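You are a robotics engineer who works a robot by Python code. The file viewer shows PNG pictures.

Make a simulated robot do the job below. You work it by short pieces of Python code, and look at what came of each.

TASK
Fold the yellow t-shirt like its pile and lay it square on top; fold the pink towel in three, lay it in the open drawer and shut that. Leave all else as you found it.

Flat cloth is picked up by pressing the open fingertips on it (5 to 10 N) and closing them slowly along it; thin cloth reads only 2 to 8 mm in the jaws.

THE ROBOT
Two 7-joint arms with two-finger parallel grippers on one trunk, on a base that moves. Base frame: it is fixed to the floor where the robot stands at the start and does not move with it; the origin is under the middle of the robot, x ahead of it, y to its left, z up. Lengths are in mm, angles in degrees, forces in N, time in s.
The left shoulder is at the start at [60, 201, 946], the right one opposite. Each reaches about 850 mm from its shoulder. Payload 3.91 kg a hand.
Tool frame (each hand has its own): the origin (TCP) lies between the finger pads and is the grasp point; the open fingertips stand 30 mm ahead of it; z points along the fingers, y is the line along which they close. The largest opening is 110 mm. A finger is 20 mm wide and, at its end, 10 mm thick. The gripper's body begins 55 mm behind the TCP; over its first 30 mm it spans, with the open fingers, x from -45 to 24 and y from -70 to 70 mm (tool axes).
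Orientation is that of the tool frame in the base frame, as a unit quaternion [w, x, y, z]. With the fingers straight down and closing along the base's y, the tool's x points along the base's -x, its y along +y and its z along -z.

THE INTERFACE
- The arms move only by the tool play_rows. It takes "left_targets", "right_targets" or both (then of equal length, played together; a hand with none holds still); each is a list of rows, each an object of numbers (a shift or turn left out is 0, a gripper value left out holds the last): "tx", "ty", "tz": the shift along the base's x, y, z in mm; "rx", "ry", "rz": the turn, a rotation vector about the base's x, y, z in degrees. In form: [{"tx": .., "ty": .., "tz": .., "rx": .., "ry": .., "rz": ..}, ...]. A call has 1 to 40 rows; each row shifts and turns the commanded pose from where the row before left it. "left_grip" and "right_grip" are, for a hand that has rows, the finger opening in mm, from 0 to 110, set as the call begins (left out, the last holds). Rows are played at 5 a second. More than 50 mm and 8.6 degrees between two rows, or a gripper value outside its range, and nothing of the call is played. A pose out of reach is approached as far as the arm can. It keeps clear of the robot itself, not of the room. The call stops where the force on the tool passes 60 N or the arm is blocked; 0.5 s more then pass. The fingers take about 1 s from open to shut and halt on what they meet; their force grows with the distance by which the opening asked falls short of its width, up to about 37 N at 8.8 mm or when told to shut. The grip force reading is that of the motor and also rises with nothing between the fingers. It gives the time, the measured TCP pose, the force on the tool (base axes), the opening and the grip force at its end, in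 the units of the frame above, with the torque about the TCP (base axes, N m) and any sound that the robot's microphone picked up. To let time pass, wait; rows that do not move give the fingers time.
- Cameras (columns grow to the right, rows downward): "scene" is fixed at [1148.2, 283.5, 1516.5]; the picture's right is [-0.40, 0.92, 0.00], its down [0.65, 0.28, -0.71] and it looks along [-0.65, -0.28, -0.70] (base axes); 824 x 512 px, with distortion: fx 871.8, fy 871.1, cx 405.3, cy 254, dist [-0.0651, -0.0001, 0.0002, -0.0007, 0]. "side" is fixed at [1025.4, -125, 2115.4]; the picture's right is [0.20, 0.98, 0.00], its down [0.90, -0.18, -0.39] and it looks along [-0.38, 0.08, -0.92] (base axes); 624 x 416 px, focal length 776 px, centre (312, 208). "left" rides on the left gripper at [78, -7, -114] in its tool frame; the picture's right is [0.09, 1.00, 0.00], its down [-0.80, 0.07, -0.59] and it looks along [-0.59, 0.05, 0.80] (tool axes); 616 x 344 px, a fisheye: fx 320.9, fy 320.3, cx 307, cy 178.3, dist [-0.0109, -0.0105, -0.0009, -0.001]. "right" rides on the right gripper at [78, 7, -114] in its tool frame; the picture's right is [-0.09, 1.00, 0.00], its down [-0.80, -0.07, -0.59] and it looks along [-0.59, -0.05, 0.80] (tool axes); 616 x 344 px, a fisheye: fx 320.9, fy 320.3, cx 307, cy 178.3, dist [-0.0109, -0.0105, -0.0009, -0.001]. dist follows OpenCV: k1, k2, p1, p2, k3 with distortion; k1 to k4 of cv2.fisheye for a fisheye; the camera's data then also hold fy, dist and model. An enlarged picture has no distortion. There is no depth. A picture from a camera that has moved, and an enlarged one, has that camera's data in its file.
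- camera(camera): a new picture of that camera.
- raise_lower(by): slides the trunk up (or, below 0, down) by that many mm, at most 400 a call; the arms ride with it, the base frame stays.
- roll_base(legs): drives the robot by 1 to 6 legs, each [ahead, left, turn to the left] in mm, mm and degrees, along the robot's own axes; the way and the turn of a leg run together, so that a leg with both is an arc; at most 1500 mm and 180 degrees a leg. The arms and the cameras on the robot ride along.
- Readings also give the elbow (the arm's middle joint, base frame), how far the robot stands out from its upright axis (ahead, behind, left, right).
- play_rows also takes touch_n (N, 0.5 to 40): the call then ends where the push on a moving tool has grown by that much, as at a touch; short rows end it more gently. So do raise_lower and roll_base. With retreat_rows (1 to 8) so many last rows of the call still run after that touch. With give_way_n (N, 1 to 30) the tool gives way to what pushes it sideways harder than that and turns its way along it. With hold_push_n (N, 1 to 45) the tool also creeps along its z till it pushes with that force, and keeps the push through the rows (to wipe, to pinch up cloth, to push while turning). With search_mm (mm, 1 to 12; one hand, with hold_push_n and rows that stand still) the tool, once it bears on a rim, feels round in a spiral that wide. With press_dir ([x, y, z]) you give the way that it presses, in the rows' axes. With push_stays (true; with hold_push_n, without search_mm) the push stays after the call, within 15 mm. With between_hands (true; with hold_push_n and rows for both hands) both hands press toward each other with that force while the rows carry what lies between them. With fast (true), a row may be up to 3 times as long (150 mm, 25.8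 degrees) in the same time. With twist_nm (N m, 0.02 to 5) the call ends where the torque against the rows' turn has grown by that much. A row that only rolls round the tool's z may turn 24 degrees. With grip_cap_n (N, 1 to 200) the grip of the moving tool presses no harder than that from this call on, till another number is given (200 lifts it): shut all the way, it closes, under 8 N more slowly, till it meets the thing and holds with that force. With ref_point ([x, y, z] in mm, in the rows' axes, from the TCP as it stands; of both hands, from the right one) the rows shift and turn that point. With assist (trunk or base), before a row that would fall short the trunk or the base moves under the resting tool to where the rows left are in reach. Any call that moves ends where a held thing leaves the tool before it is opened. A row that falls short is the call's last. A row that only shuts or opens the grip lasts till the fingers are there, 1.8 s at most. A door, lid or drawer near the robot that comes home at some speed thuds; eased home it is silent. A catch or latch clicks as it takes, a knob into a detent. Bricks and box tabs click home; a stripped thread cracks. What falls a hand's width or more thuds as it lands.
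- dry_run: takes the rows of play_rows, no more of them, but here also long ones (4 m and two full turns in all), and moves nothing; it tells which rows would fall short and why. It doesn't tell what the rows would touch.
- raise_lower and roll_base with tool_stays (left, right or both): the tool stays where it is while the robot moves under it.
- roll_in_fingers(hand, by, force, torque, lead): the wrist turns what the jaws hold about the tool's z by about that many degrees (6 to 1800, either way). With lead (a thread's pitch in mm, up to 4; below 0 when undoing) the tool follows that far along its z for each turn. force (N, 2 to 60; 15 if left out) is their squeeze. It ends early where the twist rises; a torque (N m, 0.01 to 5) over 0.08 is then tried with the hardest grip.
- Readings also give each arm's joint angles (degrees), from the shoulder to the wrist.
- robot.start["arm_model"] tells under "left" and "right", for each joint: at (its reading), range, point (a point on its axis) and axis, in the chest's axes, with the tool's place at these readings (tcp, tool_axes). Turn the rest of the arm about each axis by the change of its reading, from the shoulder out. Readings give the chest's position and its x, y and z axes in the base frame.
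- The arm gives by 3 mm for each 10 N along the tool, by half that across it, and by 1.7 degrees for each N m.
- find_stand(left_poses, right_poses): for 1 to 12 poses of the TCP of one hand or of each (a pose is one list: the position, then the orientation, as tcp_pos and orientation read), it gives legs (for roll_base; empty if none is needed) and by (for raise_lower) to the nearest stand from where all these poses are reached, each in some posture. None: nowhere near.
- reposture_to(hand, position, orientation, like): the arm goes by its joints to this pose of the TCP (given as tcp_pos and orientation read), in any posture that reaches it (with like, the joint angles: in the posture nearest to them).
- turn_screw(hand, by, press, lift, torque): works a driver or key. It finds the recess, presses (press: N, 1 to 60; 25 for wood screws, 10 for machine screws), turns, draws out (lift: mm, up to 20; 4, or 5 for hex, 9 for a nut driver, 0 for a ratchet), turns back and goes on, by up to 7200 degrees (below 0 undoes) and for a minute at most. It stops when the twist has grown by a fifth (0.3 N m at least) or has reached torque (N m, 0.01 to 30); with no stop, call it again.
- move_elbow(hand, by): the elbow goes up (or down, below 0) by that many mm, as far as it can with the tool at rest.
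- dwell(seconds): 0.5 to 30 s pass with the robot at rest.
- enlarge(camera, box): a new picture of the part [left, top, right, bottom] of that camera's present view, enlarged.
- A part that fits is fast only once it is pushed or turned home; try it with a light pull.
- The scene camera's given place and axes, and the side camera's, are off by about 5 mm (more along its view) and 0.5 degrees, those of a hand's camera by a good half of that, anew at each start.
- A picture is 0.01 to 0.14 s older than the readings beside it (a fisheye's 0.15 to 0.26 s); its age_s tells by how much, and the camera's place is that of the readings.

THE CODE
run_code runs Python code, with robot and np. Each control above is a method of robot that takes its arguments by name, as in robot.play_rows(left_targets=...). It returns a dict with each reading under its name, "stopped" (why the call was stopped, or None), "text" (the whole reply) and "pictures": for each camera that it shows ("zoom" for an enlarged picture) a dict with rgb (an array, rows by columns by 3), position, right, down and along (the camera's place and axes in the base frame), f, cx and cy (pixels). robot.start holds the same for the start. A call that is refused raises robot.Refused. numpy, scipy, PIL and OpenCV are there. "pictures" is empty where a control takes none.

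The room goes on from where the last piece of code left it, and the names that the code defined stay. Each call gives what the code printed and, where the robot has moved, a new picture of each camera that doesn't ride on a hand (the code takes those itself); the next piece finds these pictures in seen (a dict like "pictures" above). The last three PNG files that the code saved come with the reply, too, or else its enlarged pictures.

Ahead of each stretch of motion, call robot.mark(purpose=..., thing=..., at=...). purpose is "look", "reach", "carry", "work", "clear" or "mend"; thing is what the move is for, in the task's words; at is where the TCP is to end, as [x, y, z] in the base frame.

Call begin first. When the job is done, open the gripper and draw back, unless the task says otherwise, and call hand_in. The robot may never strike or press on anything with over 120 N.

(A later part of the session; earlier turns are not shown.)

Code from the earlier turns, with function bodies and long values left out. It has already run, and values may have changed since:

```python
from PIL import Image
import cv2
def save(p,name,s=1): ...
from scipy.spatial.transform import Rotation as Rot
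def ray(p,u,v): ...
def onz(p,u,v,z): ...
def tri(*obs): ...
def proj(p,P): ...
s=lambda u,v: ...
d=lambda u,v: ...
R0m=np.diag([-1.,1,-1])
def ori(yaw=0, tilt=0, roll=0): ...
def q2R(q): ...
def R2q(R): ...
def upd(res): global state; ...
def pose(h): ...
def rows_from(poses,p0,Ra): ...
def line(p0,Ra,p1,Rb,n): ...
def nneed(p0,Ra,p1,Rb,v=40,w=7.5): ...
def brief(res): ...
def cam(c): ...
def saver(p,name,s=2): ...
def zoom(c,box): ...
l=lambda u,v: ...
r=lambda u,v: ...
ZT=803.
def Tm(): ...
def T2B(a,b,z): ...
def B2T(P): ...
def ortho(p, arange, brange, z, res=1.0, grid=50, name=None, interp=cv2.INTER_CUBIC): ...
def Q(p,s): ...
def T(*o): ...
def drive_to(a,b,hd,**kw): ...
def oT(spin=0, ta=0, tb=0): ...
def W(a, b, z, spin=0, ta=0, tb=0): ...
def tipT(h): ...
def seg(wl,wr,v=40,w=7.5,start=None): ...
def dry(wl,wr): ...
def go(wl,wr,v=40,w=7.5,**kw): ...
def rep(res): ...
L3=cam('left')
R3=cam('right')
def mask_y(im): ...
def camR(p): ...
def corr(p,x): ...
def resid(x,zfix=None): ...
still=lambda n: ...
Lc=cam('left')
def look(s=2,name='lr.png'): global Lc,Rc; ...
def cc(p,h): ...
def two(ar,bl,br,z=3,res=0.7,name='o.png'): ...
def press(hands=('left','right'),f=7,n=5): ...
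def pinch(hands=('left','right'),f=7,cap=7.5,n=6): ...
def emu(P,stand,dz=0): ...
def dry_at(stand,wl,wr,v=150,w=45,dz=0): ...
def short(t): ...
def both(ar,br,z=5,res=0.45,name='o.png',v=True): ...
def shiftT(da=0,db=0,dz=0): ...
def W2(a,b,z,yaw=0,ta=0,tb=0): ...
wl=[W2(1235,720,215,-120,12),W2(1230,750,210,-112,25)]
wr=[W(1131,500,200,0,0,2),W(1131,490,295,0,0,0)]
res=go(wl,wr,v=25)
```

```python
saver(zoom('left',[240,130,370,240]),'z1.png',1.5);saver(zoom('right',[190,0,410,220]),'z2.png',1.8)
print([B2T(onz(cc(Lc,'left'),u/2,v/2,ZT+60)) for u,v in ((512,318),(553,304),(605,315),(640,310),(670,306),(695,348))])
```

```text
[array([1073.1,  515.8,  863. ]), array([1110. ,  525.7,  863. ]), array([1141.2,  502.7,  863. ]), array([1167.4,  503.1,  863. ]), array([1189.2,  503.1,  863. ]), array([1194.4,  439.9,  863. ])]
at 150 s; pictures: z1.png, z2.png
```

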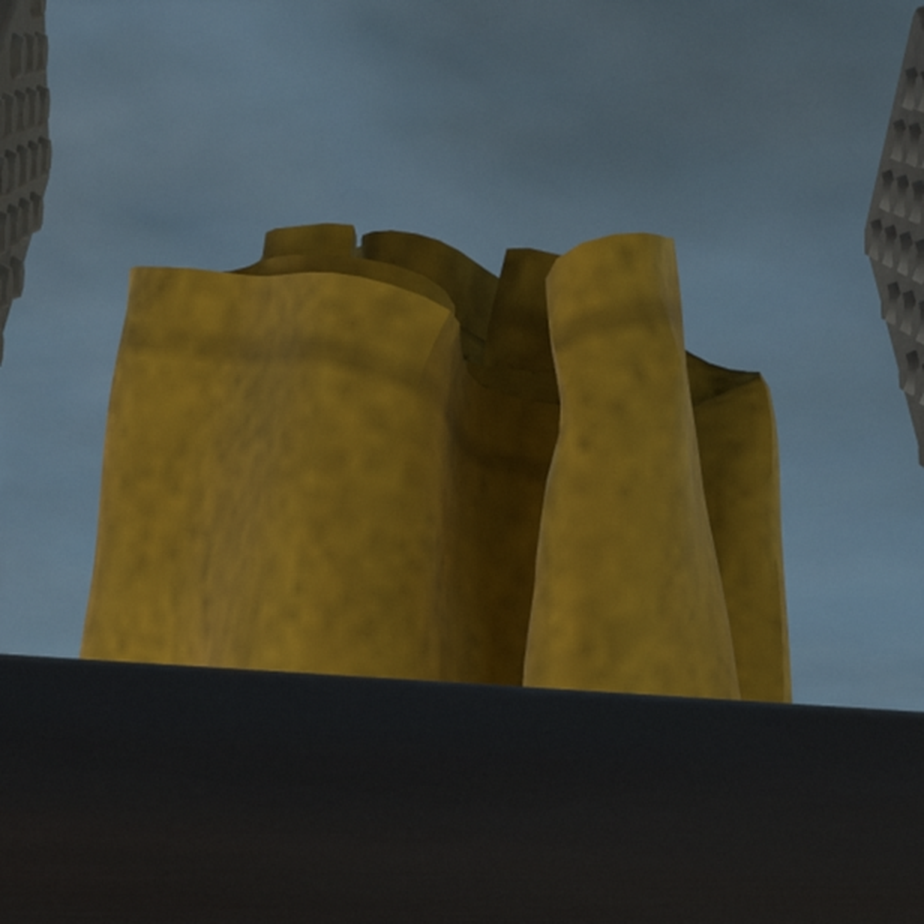

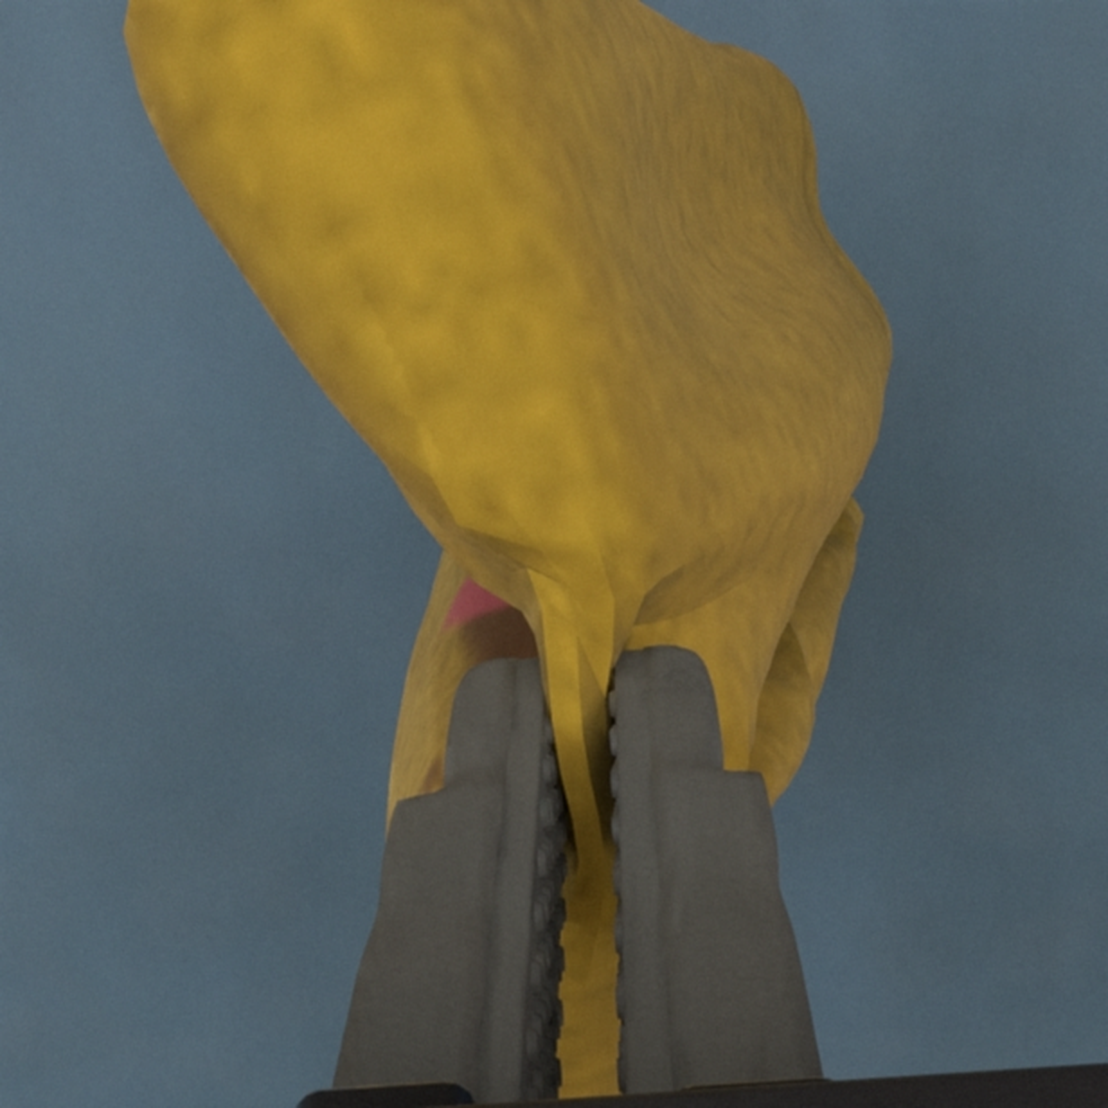

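```python
def PW(s,n,z,spin=0,tb=0,tn=0,F=(1299,-62),yaw=-21):
    # pile frame: s along collar->fold, n toward the far side; fingers lean tb toward the fold, tn toward far
    Ry=Rot.from_euler('z',yaw,degrees=True); d=Ry.apply([n,s,0])
    R=Tm()*Ry*Rot.from_euler('y',-tn,degrees=True)*Rot.from_euler('x',tb,degrees=True)*Rot.from_euler('z',spin,degrees=True)*Rot.from_matrix(R0m)
    return (T2B(F[0]+d[0],F[1]+d[1],ZT+z)-R.apply([0,0,30]),R)
lay=[(-245,290),(-200,240),(-110,150),(-12,58),(25,80)]
for stand in [(755,215,0),(745,215,-12),(735,215,-22),(750,230,10)]:
  for (tl0,tl1),(tr0,tr1),tnr in (((-62,-55),(-15,-25),0),((-62,-55),(-35,-40),0),((-65,-60),(0,-10),0)):
    pre_l=[W2(1100,560,300,-50,0,-20),PW(150,-70,330,0,-55)];pre_r=[W2(1200,250,330,90,0,0),PW(-100,70,330,175,tr0)]
    wl=pre_l+[PW(s,-70,z,0,tl0+(tl1-tl0)*i/4) for i,(s,z) in enumerate(lay)]
    wr=pre_r+[PW(s,70,z,179.9,tr0+(tr1-tr0)*i/4,tnr) for i,(s,z) in enumerate(lay)]
    n,t=dry_at(stand,wl,wr,v=200,w=40); print(stand,tl0,tr0,n,short(t))
```

```text
(755, 215, 0) -62 -15 11 every row is in reach
(755, 215, 0) -62 -35 11 every row is in reach
(755, 215, 0) -65 0 11 every row is in reach
(745, 215, -12) -62 -15 11 right hand would fall short: row 7 (row 7: joint 7 at its end (1 is at the shoulder); short by 7.0 mm and 0.0 degrees
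(745, 215, -12) -62 -35 11 right hand would fall short: row 10, 11 (row 10: joint 4 at its end (1 is at the shoulder); short by 12.0 mm and 0.0 degrees
(745, 215, -12) -65 0 11 right hand would fall short: row 7 (row 7: joint 7 at its end (1 is at the shoulder); short by 41.0 mm and 1.0 degrees
(735, 215, -22) -62 -15 12 right hand would fall short: row 6, 7, 8, 9, 10, 11, 12 (row 6: joint 4, 6 at its end (1 is at the shoulder); short by 114.0 mm and 16.0 degrees
(735, 215, -22) -62 -35 12 left hand would fall short: row 8 (row 8: the arm would meet the other arm; short by 39.0 mm and 1.0 degrees | right hand would fall short: row 5, 6, 7, 8, 9, 10, 11, 12 (row 5: joint 6 at its end (1 is at the shoulder); short by 49.0 mm and 8.0 degrees
(735, 215, -22) -65 0 12 right hand would fall short: row 6, 7, 8, 9, 10, 11, 12 (row 6: joint 4 at its end (1 is at the shoulder); short by 75.0 mm and 10.0 degrees
(750, 230, 10) -62 -15 11 left hand would fall short: row 7, 8 (row 7: joint 4 at its end (1 is at the shoulder); short by 75.0 mm and 1.0 degrees
(750, 230, 10) -62 -35 11 left hand would fall short: row 7, 8 (row 7: joint 4 at its end (1 is at the shoulder); short by 75.0 mm and 1.0 degrees
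(750, 230, 10) -65 0 11 left hand would fall short: row 7, 8 (row 7: joint 4 at its end (1 is at the shoulder); short by 68.0 mm and 1.0 degrees
at 150 s; pictures: scene, side
```

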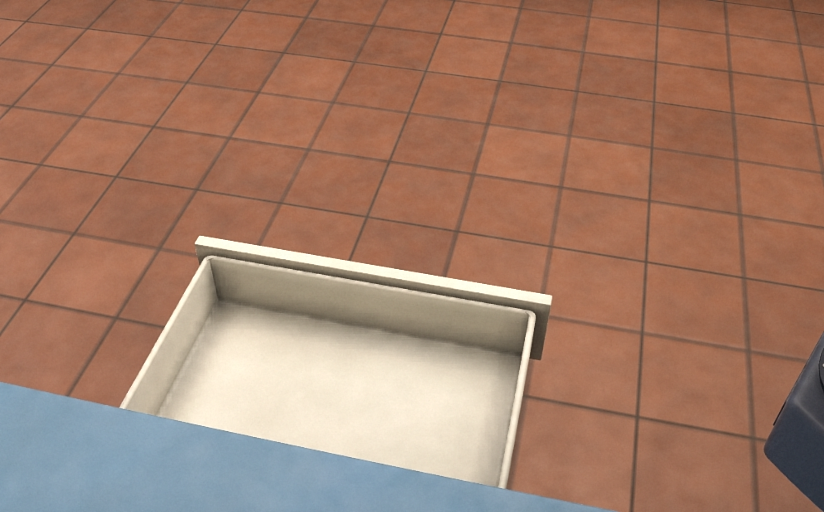

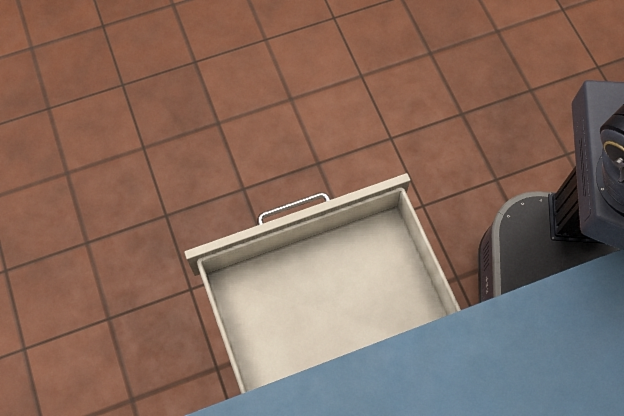

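```python
stand=(755,215,0)
for b in (150,220,300):
    wl=[W2(1100,560,300,-50,0,0),W(1060,b+60,160,0),W(1060,b,3,0,0,7),W(1060,b+60,140,0),W(1060,b,290,0,0,-20),PW(-245,-70,290,0,-62)]
    wr=[W2(1200,200,330,90,0,0),W(1200,b,160,175),W(1200,b,3,179.9,0,7),W(1200,b+60,140,179.9),W(1200,b,290,179.9,0,-10),PW(-245,70,290,179.9,-30)]
    n,t=dry_at(stand,wl,wr,v=200,w=40); print(b,n,short(t))
# column: draw a guessed outline into an earlier hand picture and into the start pictures
def drawcol(p,x0,x1,y0,rob,s,name):
    im=cv2.resize(p['rgb'],None,fx=s,fy=s,interpolation=cv2.INTER_CUBIC)
    im=np.clip(im.astype(float)**0.6*255**0.4,0,255).astype(np.uint8)
    Rr=Rot.from_euler('z',rob[2],degrees=True)
    for (x,y),c in (((x0,y0),(0,255,0)),((x0,-y0),(0,255,255)),((x1,y0),(255,0,0)),((x1,-y0),(255,0,255))):
        P=Rr.apply([[x,y,z] for z in np.linspace(280,860,30)])+[rob[0],rob[1],0]
        for u,v in proj(p,P): cv2.circle(im,(int((u+.5)*s),int((v+.5)*s)),1,c,-1)
    Image.fromarray(im).save(name)
drawcol(cc(L3,'left'),-60,-200,75,(457.3,472.8,9.5),2.4,'c1.png');drawcol(cc(R3,'right'),-60,-200,75,(457.3,472.8,9.5),2.4,'c2.png')
```

```text
150 11 every row is in reach
220 11 every row is in reach
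300 12 every row is in reach
at 150 s; pictures: scene, side, c1.png, c2.png
```

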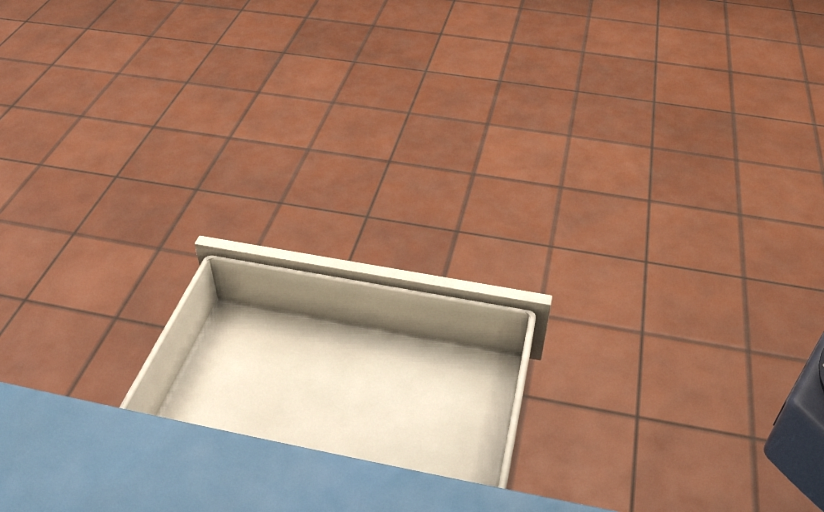

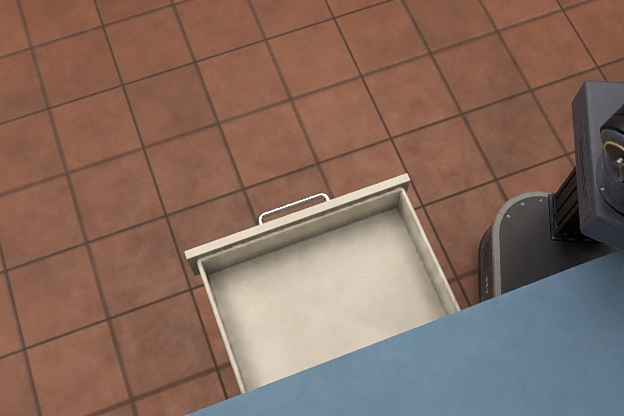

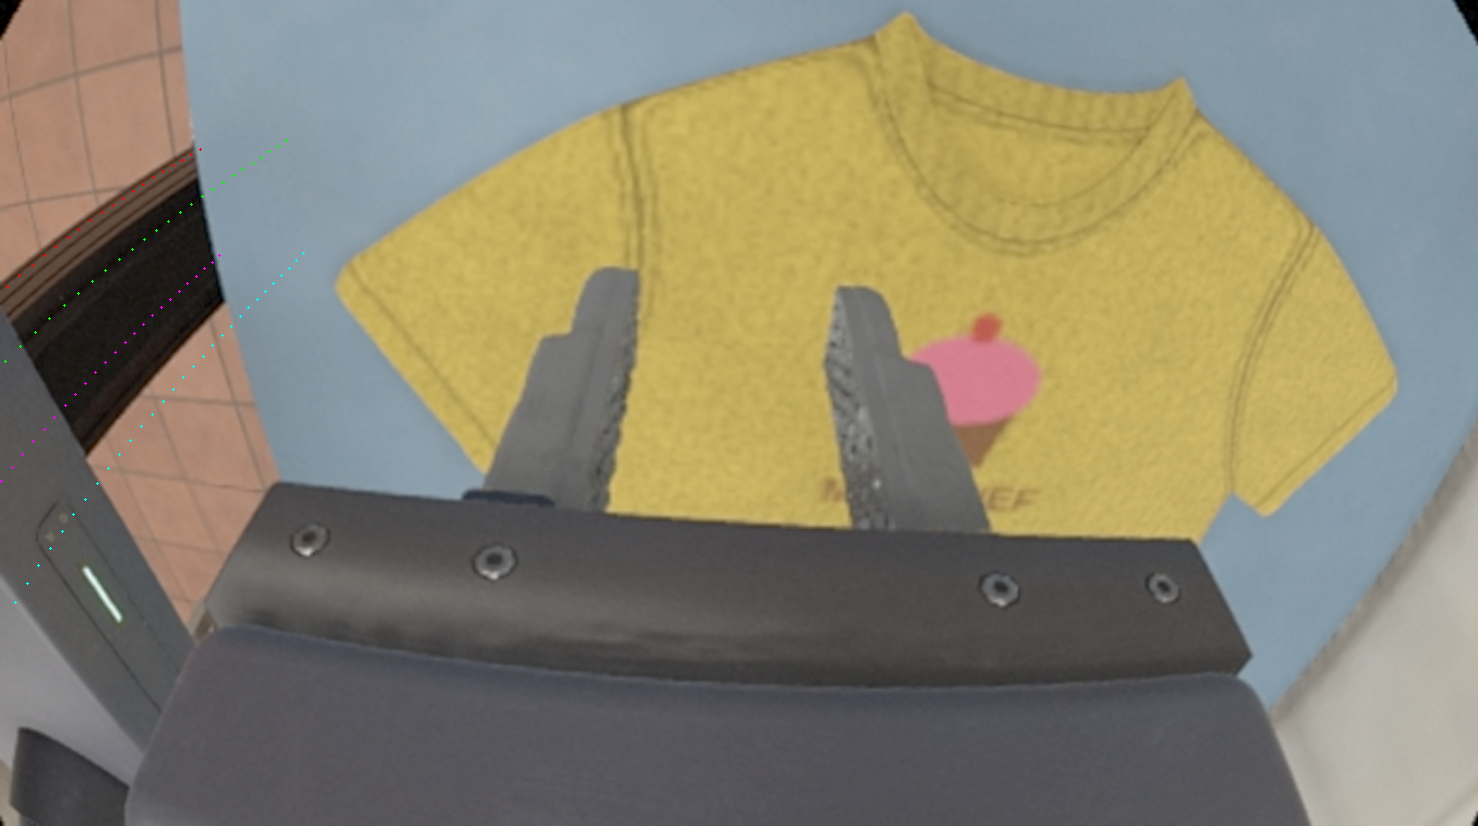

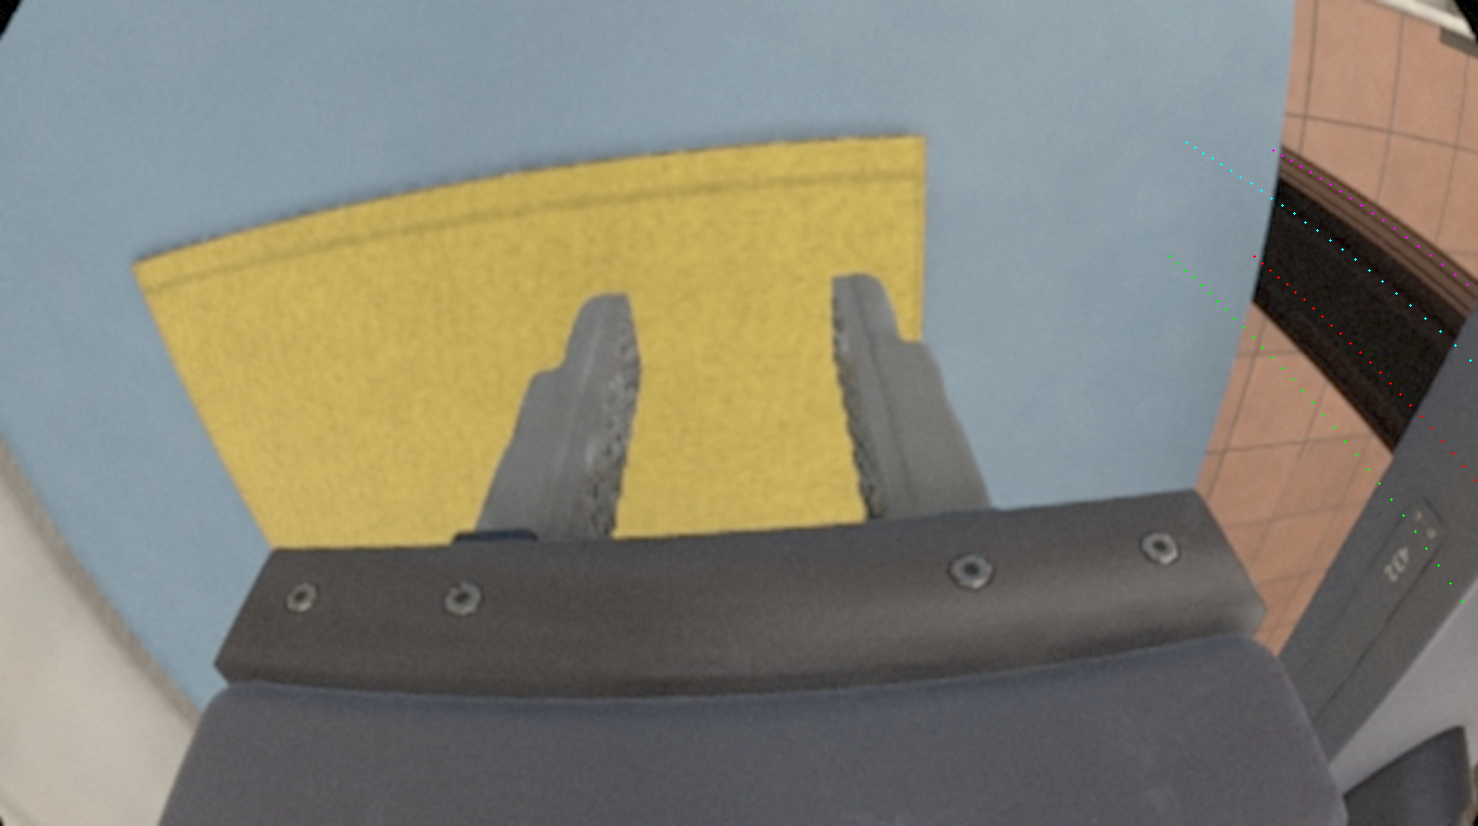

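```python
robot.mark(purpose='mend',thing='yellow t-shirt',at=[float(v) for v in W(1131,200,14,0,0,25)[0]])
wr=[W(1131,480,262,0,0,2),W(1131,450,225,0,0,5),W(1131,400,175,0,0,10),W(1131,330,115,0,0,15)]
res=go(None,wr,v=22)
look(name='lr0.png')
wr=[W(1131,270,65,0,0,20),W(1131,225,28,0,0,25),W(1131,200,14,0,0,25)]
wl=[W2(1230,680,210,-112,18),W2(1230,620,210,-110,15),W2(1230,570,210,-108,12)]
dry(wl,wr)
res=go(wl,wr,v=24)
look(); both((1000,1260),(150,540),12)
```

```text
stopped: None t 153.8
  left tip [1230.6  749.9  209.8] F [ 0.1 -1.1 -0.4] open 60.1 g 0.0 J [  57   25   31   90   -8   70 -113]
  right tip [1130.8  329.3  114.8] F [-0.  -0.1 -0.3] open 6.3 g 17.4 J [-11  51   4  87 -10  49  -2]
every row is in reach
stopped: None t 160.0
  left tip [1229.   569.1  210.3] F [ 0.8 -0.4 -0.2] open 60.1 g 0.0 J [ 24  29  28  95 -24  59 -71]
  right tip [1130.7  201.    14.1] F [ 0.4 -0.2  0.5] open 5.9 g 18.0 J [ 12  66   8  68  -7  57 -26]
at 161 s; pictures: scene, side, lr0.png, lr.png, o.png
```

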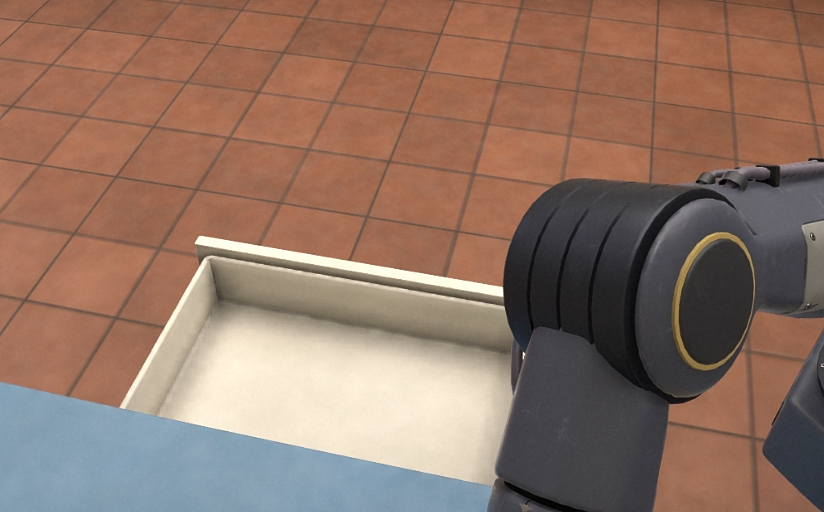

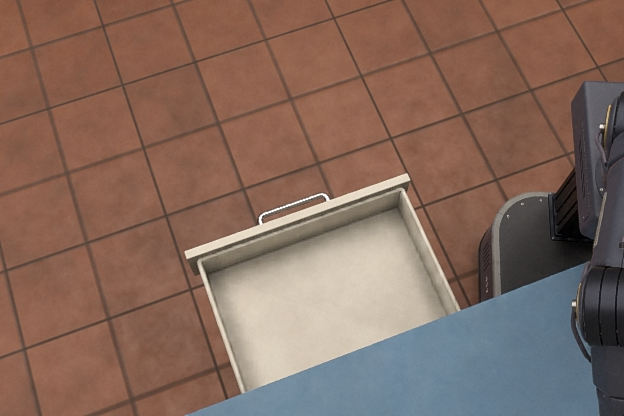

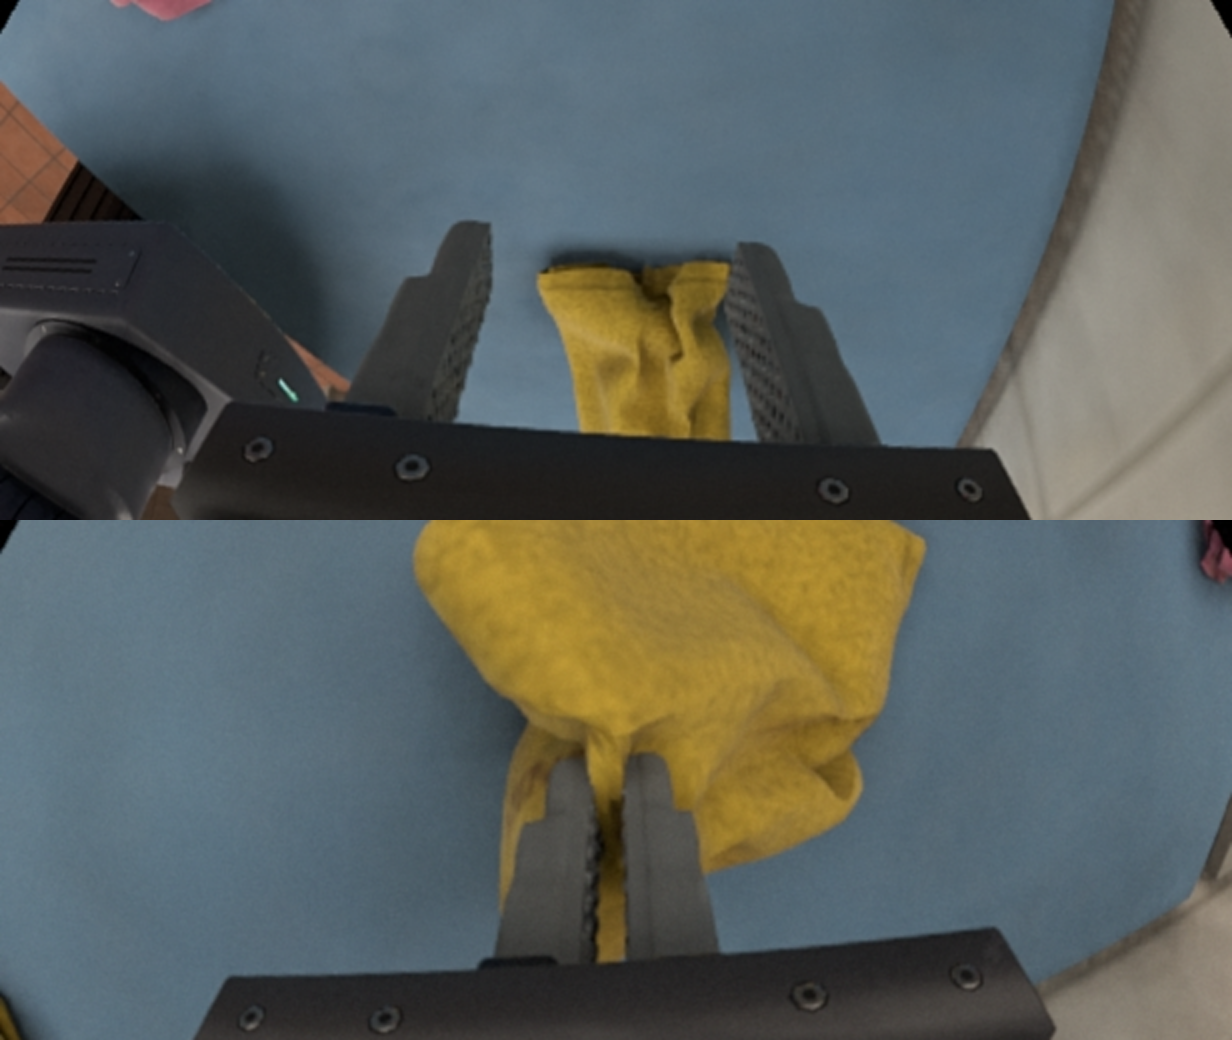

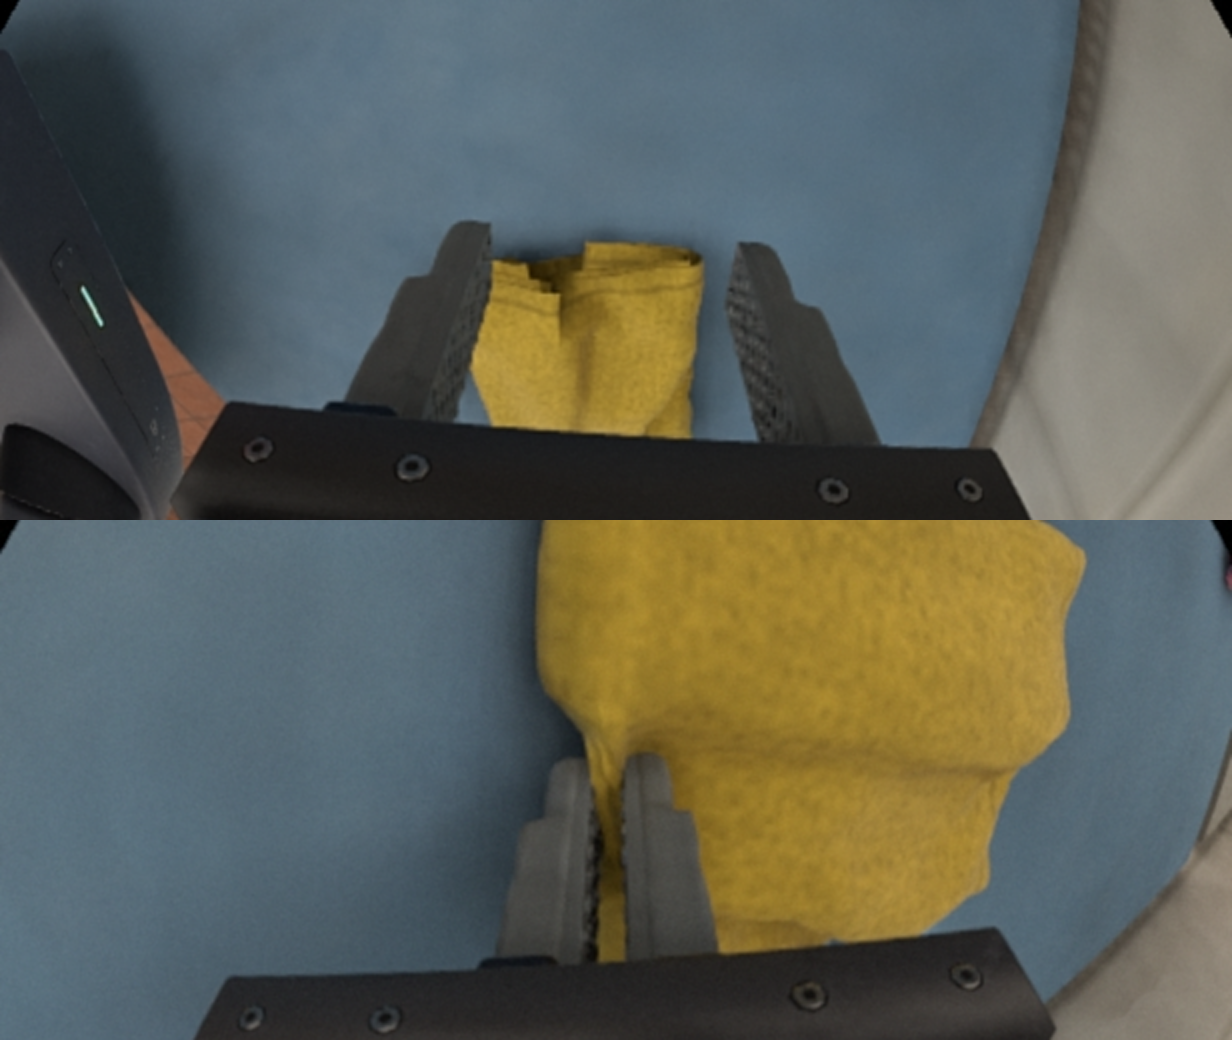

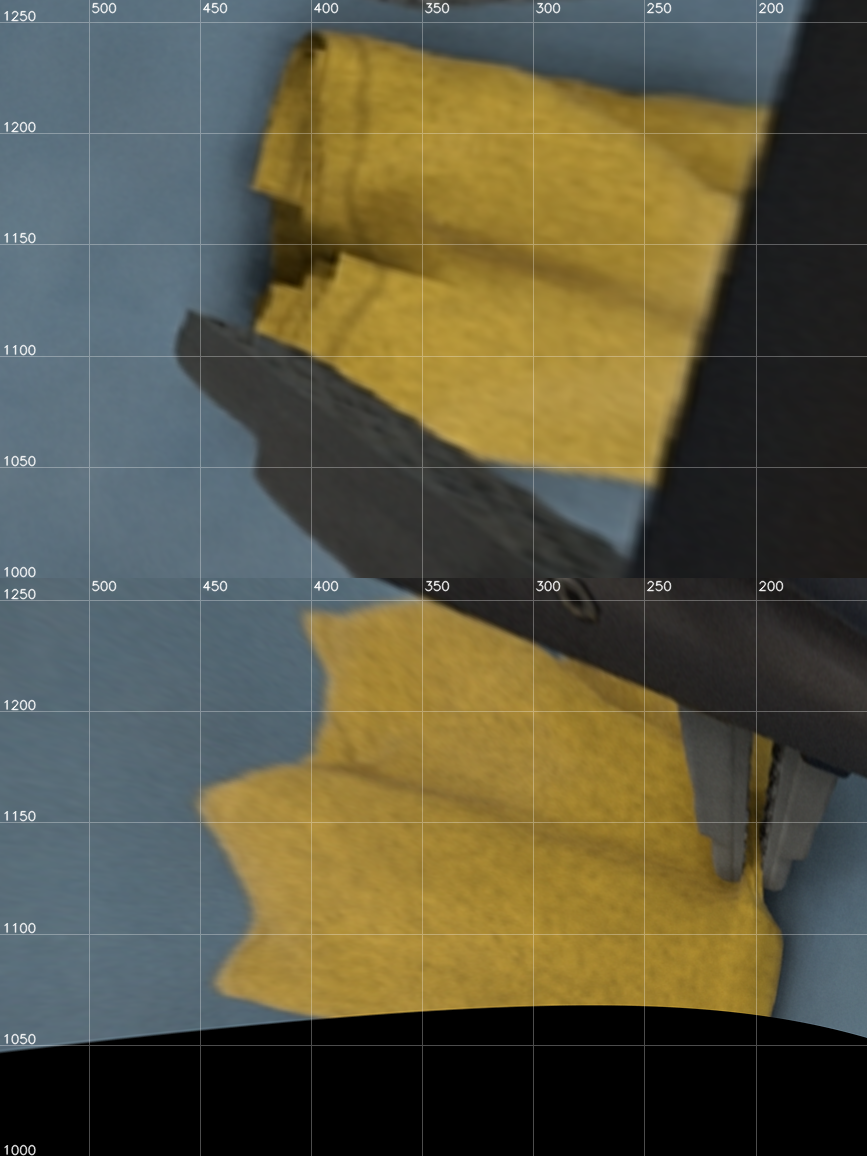

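```python
saver(zoom('left',[235,100,365,230]),'z1.png',2)
```

```text
at 161 s; pictures: z1.png
```

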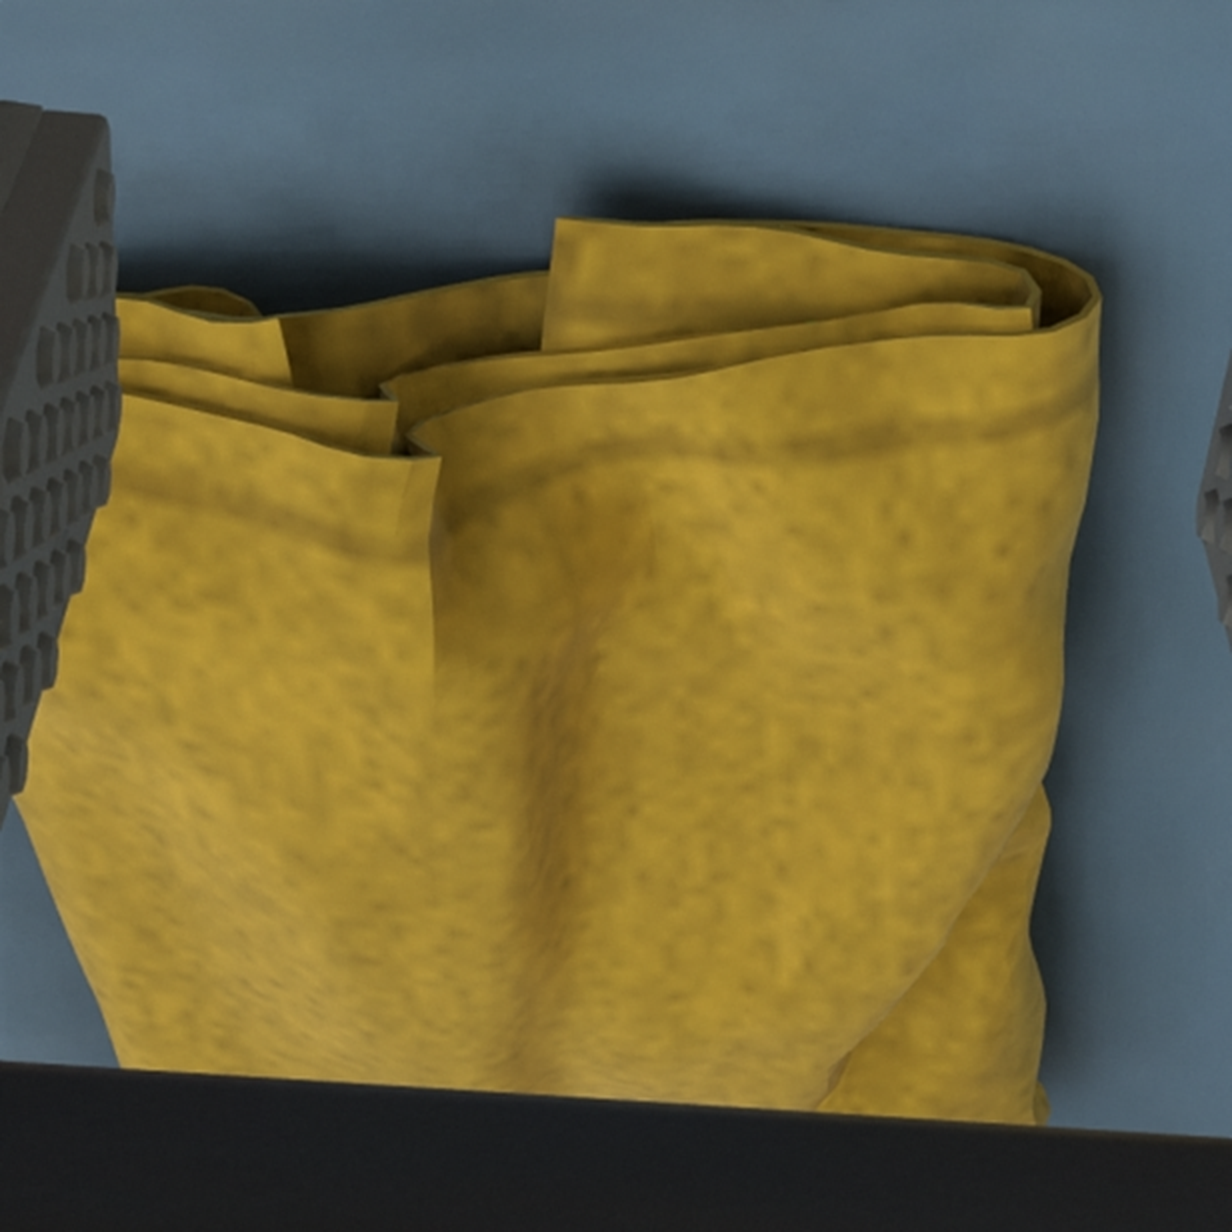

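```python
robot.mark(purpose='clear',thing='yellow t-shirt',at=[float(v) for v in W(1110,200,150,0)[0]])
res=go(None,[W(1131,200,14,0,0,25),W(1131,199,14,0,0,25),W(1131,197,15,0,0,25),W(1131,186,22,0,0,25),W(1131,175,50,0,0,20)],right_grip=26,grip_cap_n=200)
res=go([W2(1200,520,200,-85,8)],[W(1130,160,180,50,0,0)],right_grip=38,left_grip=38)
look(); both((1000,1290),(130,520),12)
```

```text
stopped: None t 162.1
  left tip [1228.9  569.4  210.3] F [ 0.5 -0.9  0.3] open 60.1 g 0.0 J [ 24  29  28  95 -24  59 -71]
  right tip [1131.   175.2   50.2] F [ 0.3  0.  -0.1] open 26.1 g 0.1 J [ 10  60   6  70  -9  58 -24]
stopped: None t 164.2
  left tip [1199.6  519.3  200. ] F [ 0.6 -0.5 -0.2] open 38.0 g 0.1 J [  9  29  20 101 -30  53 -34]
  right tip [1131.1  160.4  179.8] F [ 0.3 -0.1 -0.1] open 38.0 g 0.0 J [  0  44   9  77 -29  64 -53]
at 164 s; pictures: scene, side, lr.png, o.png
```

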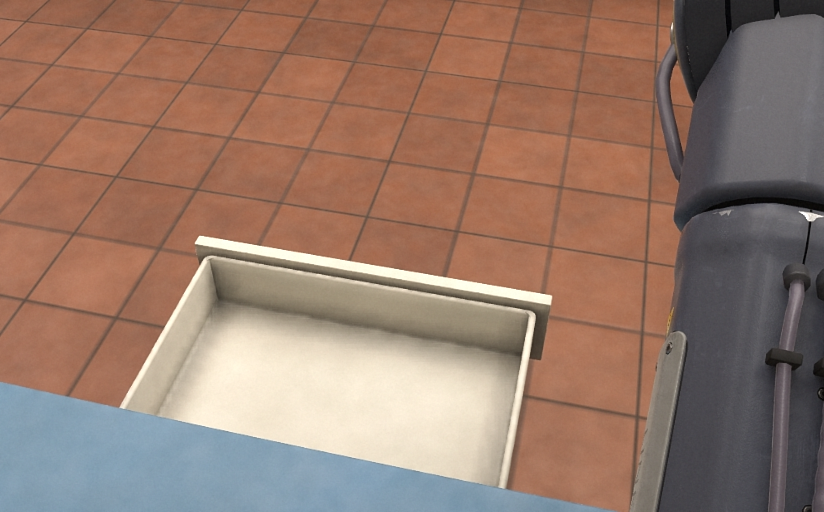

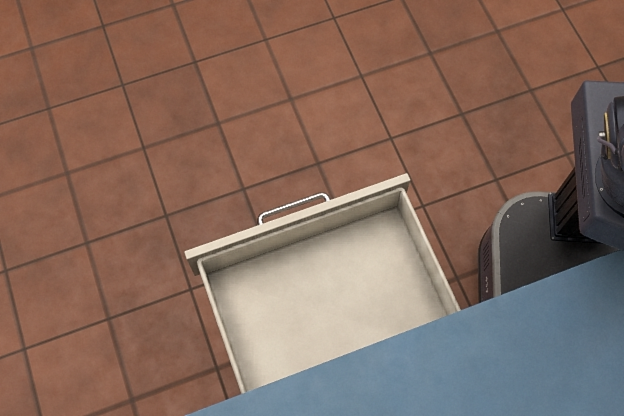

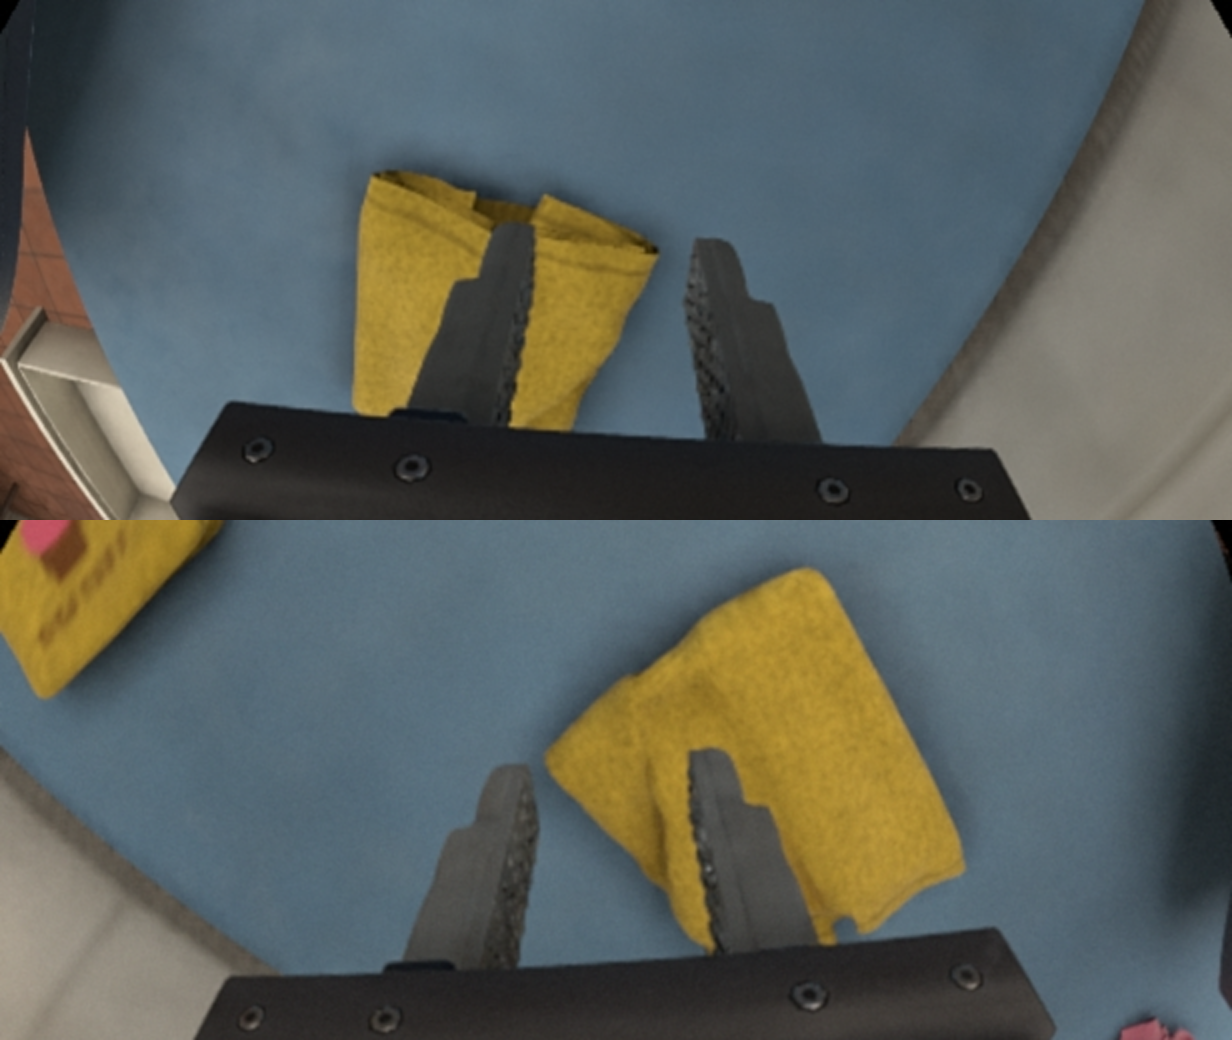

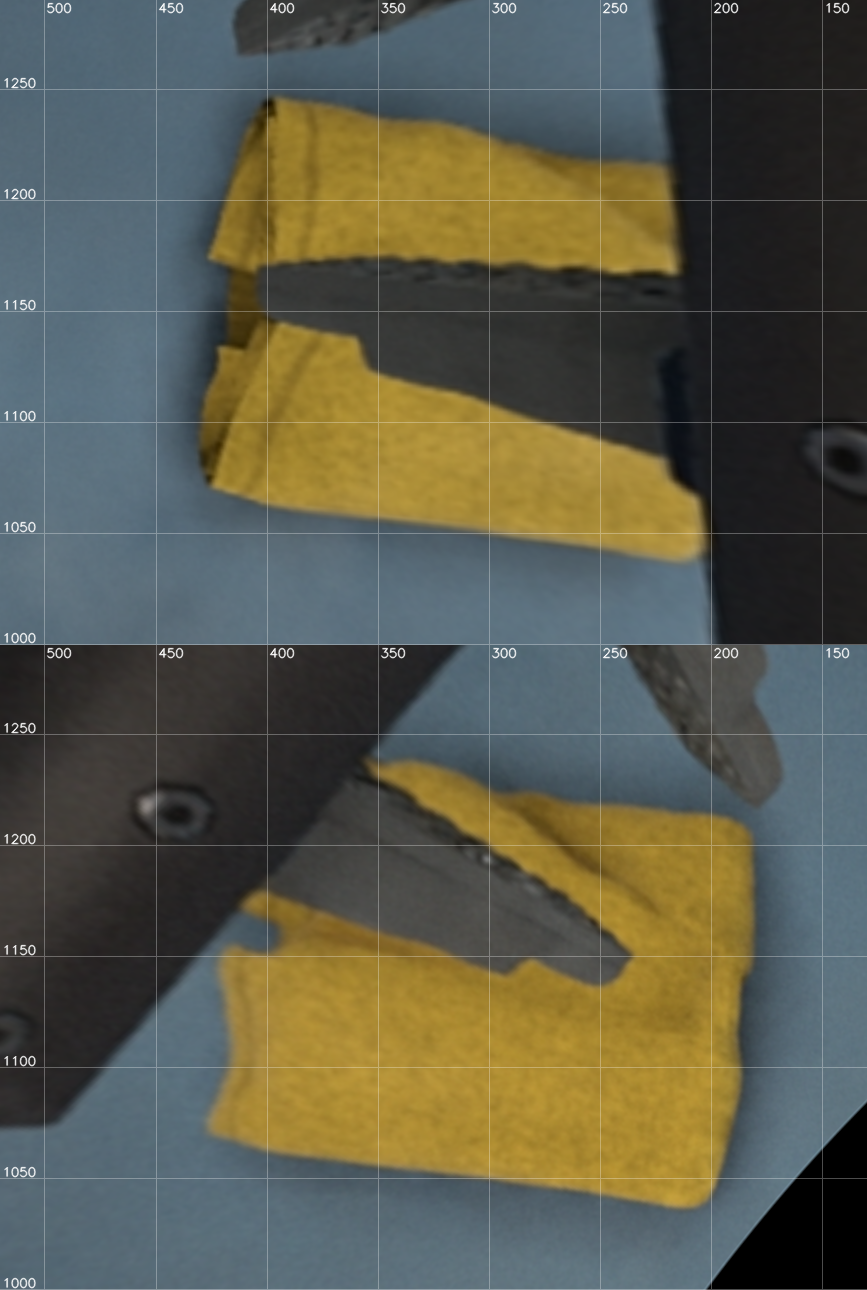

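```python
robot.mark(purpose='reach',thing='yellow t-shirt',at=[float(v) for v in W(1192,198,5,173)[0]])
res=drive_to(782,220,0);rep(res)
Rp=cam('right')
wl=[W2(1055,222,120,-7,0,7)];wr=[W2(1200,195,120,173,0,7)]
k=seg([W2(1150,330,170,-35,0,3)]+wl,[W2(1270,110,160,125,0,3)]+wr); t=robot.dry_run(**k)['text']; print(short(t))
if t.startswith('every'):
    res=upd(robot.play_rows(**k));rep(res)
look(); both((1000,1290),(130,520),12)
saver(Rp,'r.png',2)
```

```text
leg [ 159.9 -320.1   24.4] now [780.3 219.5] -0.2 None
stopped: None t 166.6
  left tip [1256.4  387.1  200.5] F [ 0.6 -0.6  0.2] open 38.0 g 0.1 J [  9  29  20 101 -30  53 -35]
  right tip [1343.5   32.   180.4] F [-0.1  0.2 -0.2] open 38.0 g 0.1 J [  0  44   9  77 -29  64 -53]
every row is in reach
stopped: None t 169.8
  left tip [1055.1  221.8  119.6] F [0.4 0.1 0.5] open 38.0 g 0.0 J [-42  42   6 123 -36  41  72]
  right tip [1199.8  194.5  119.5] F [0.1 0.3 0. ] open 38.0 g 0.0 J [ -12   52   25  100  -50   61 -106]
at 170 s; pictures: scene, side, lr.png, o.png, r.png
```

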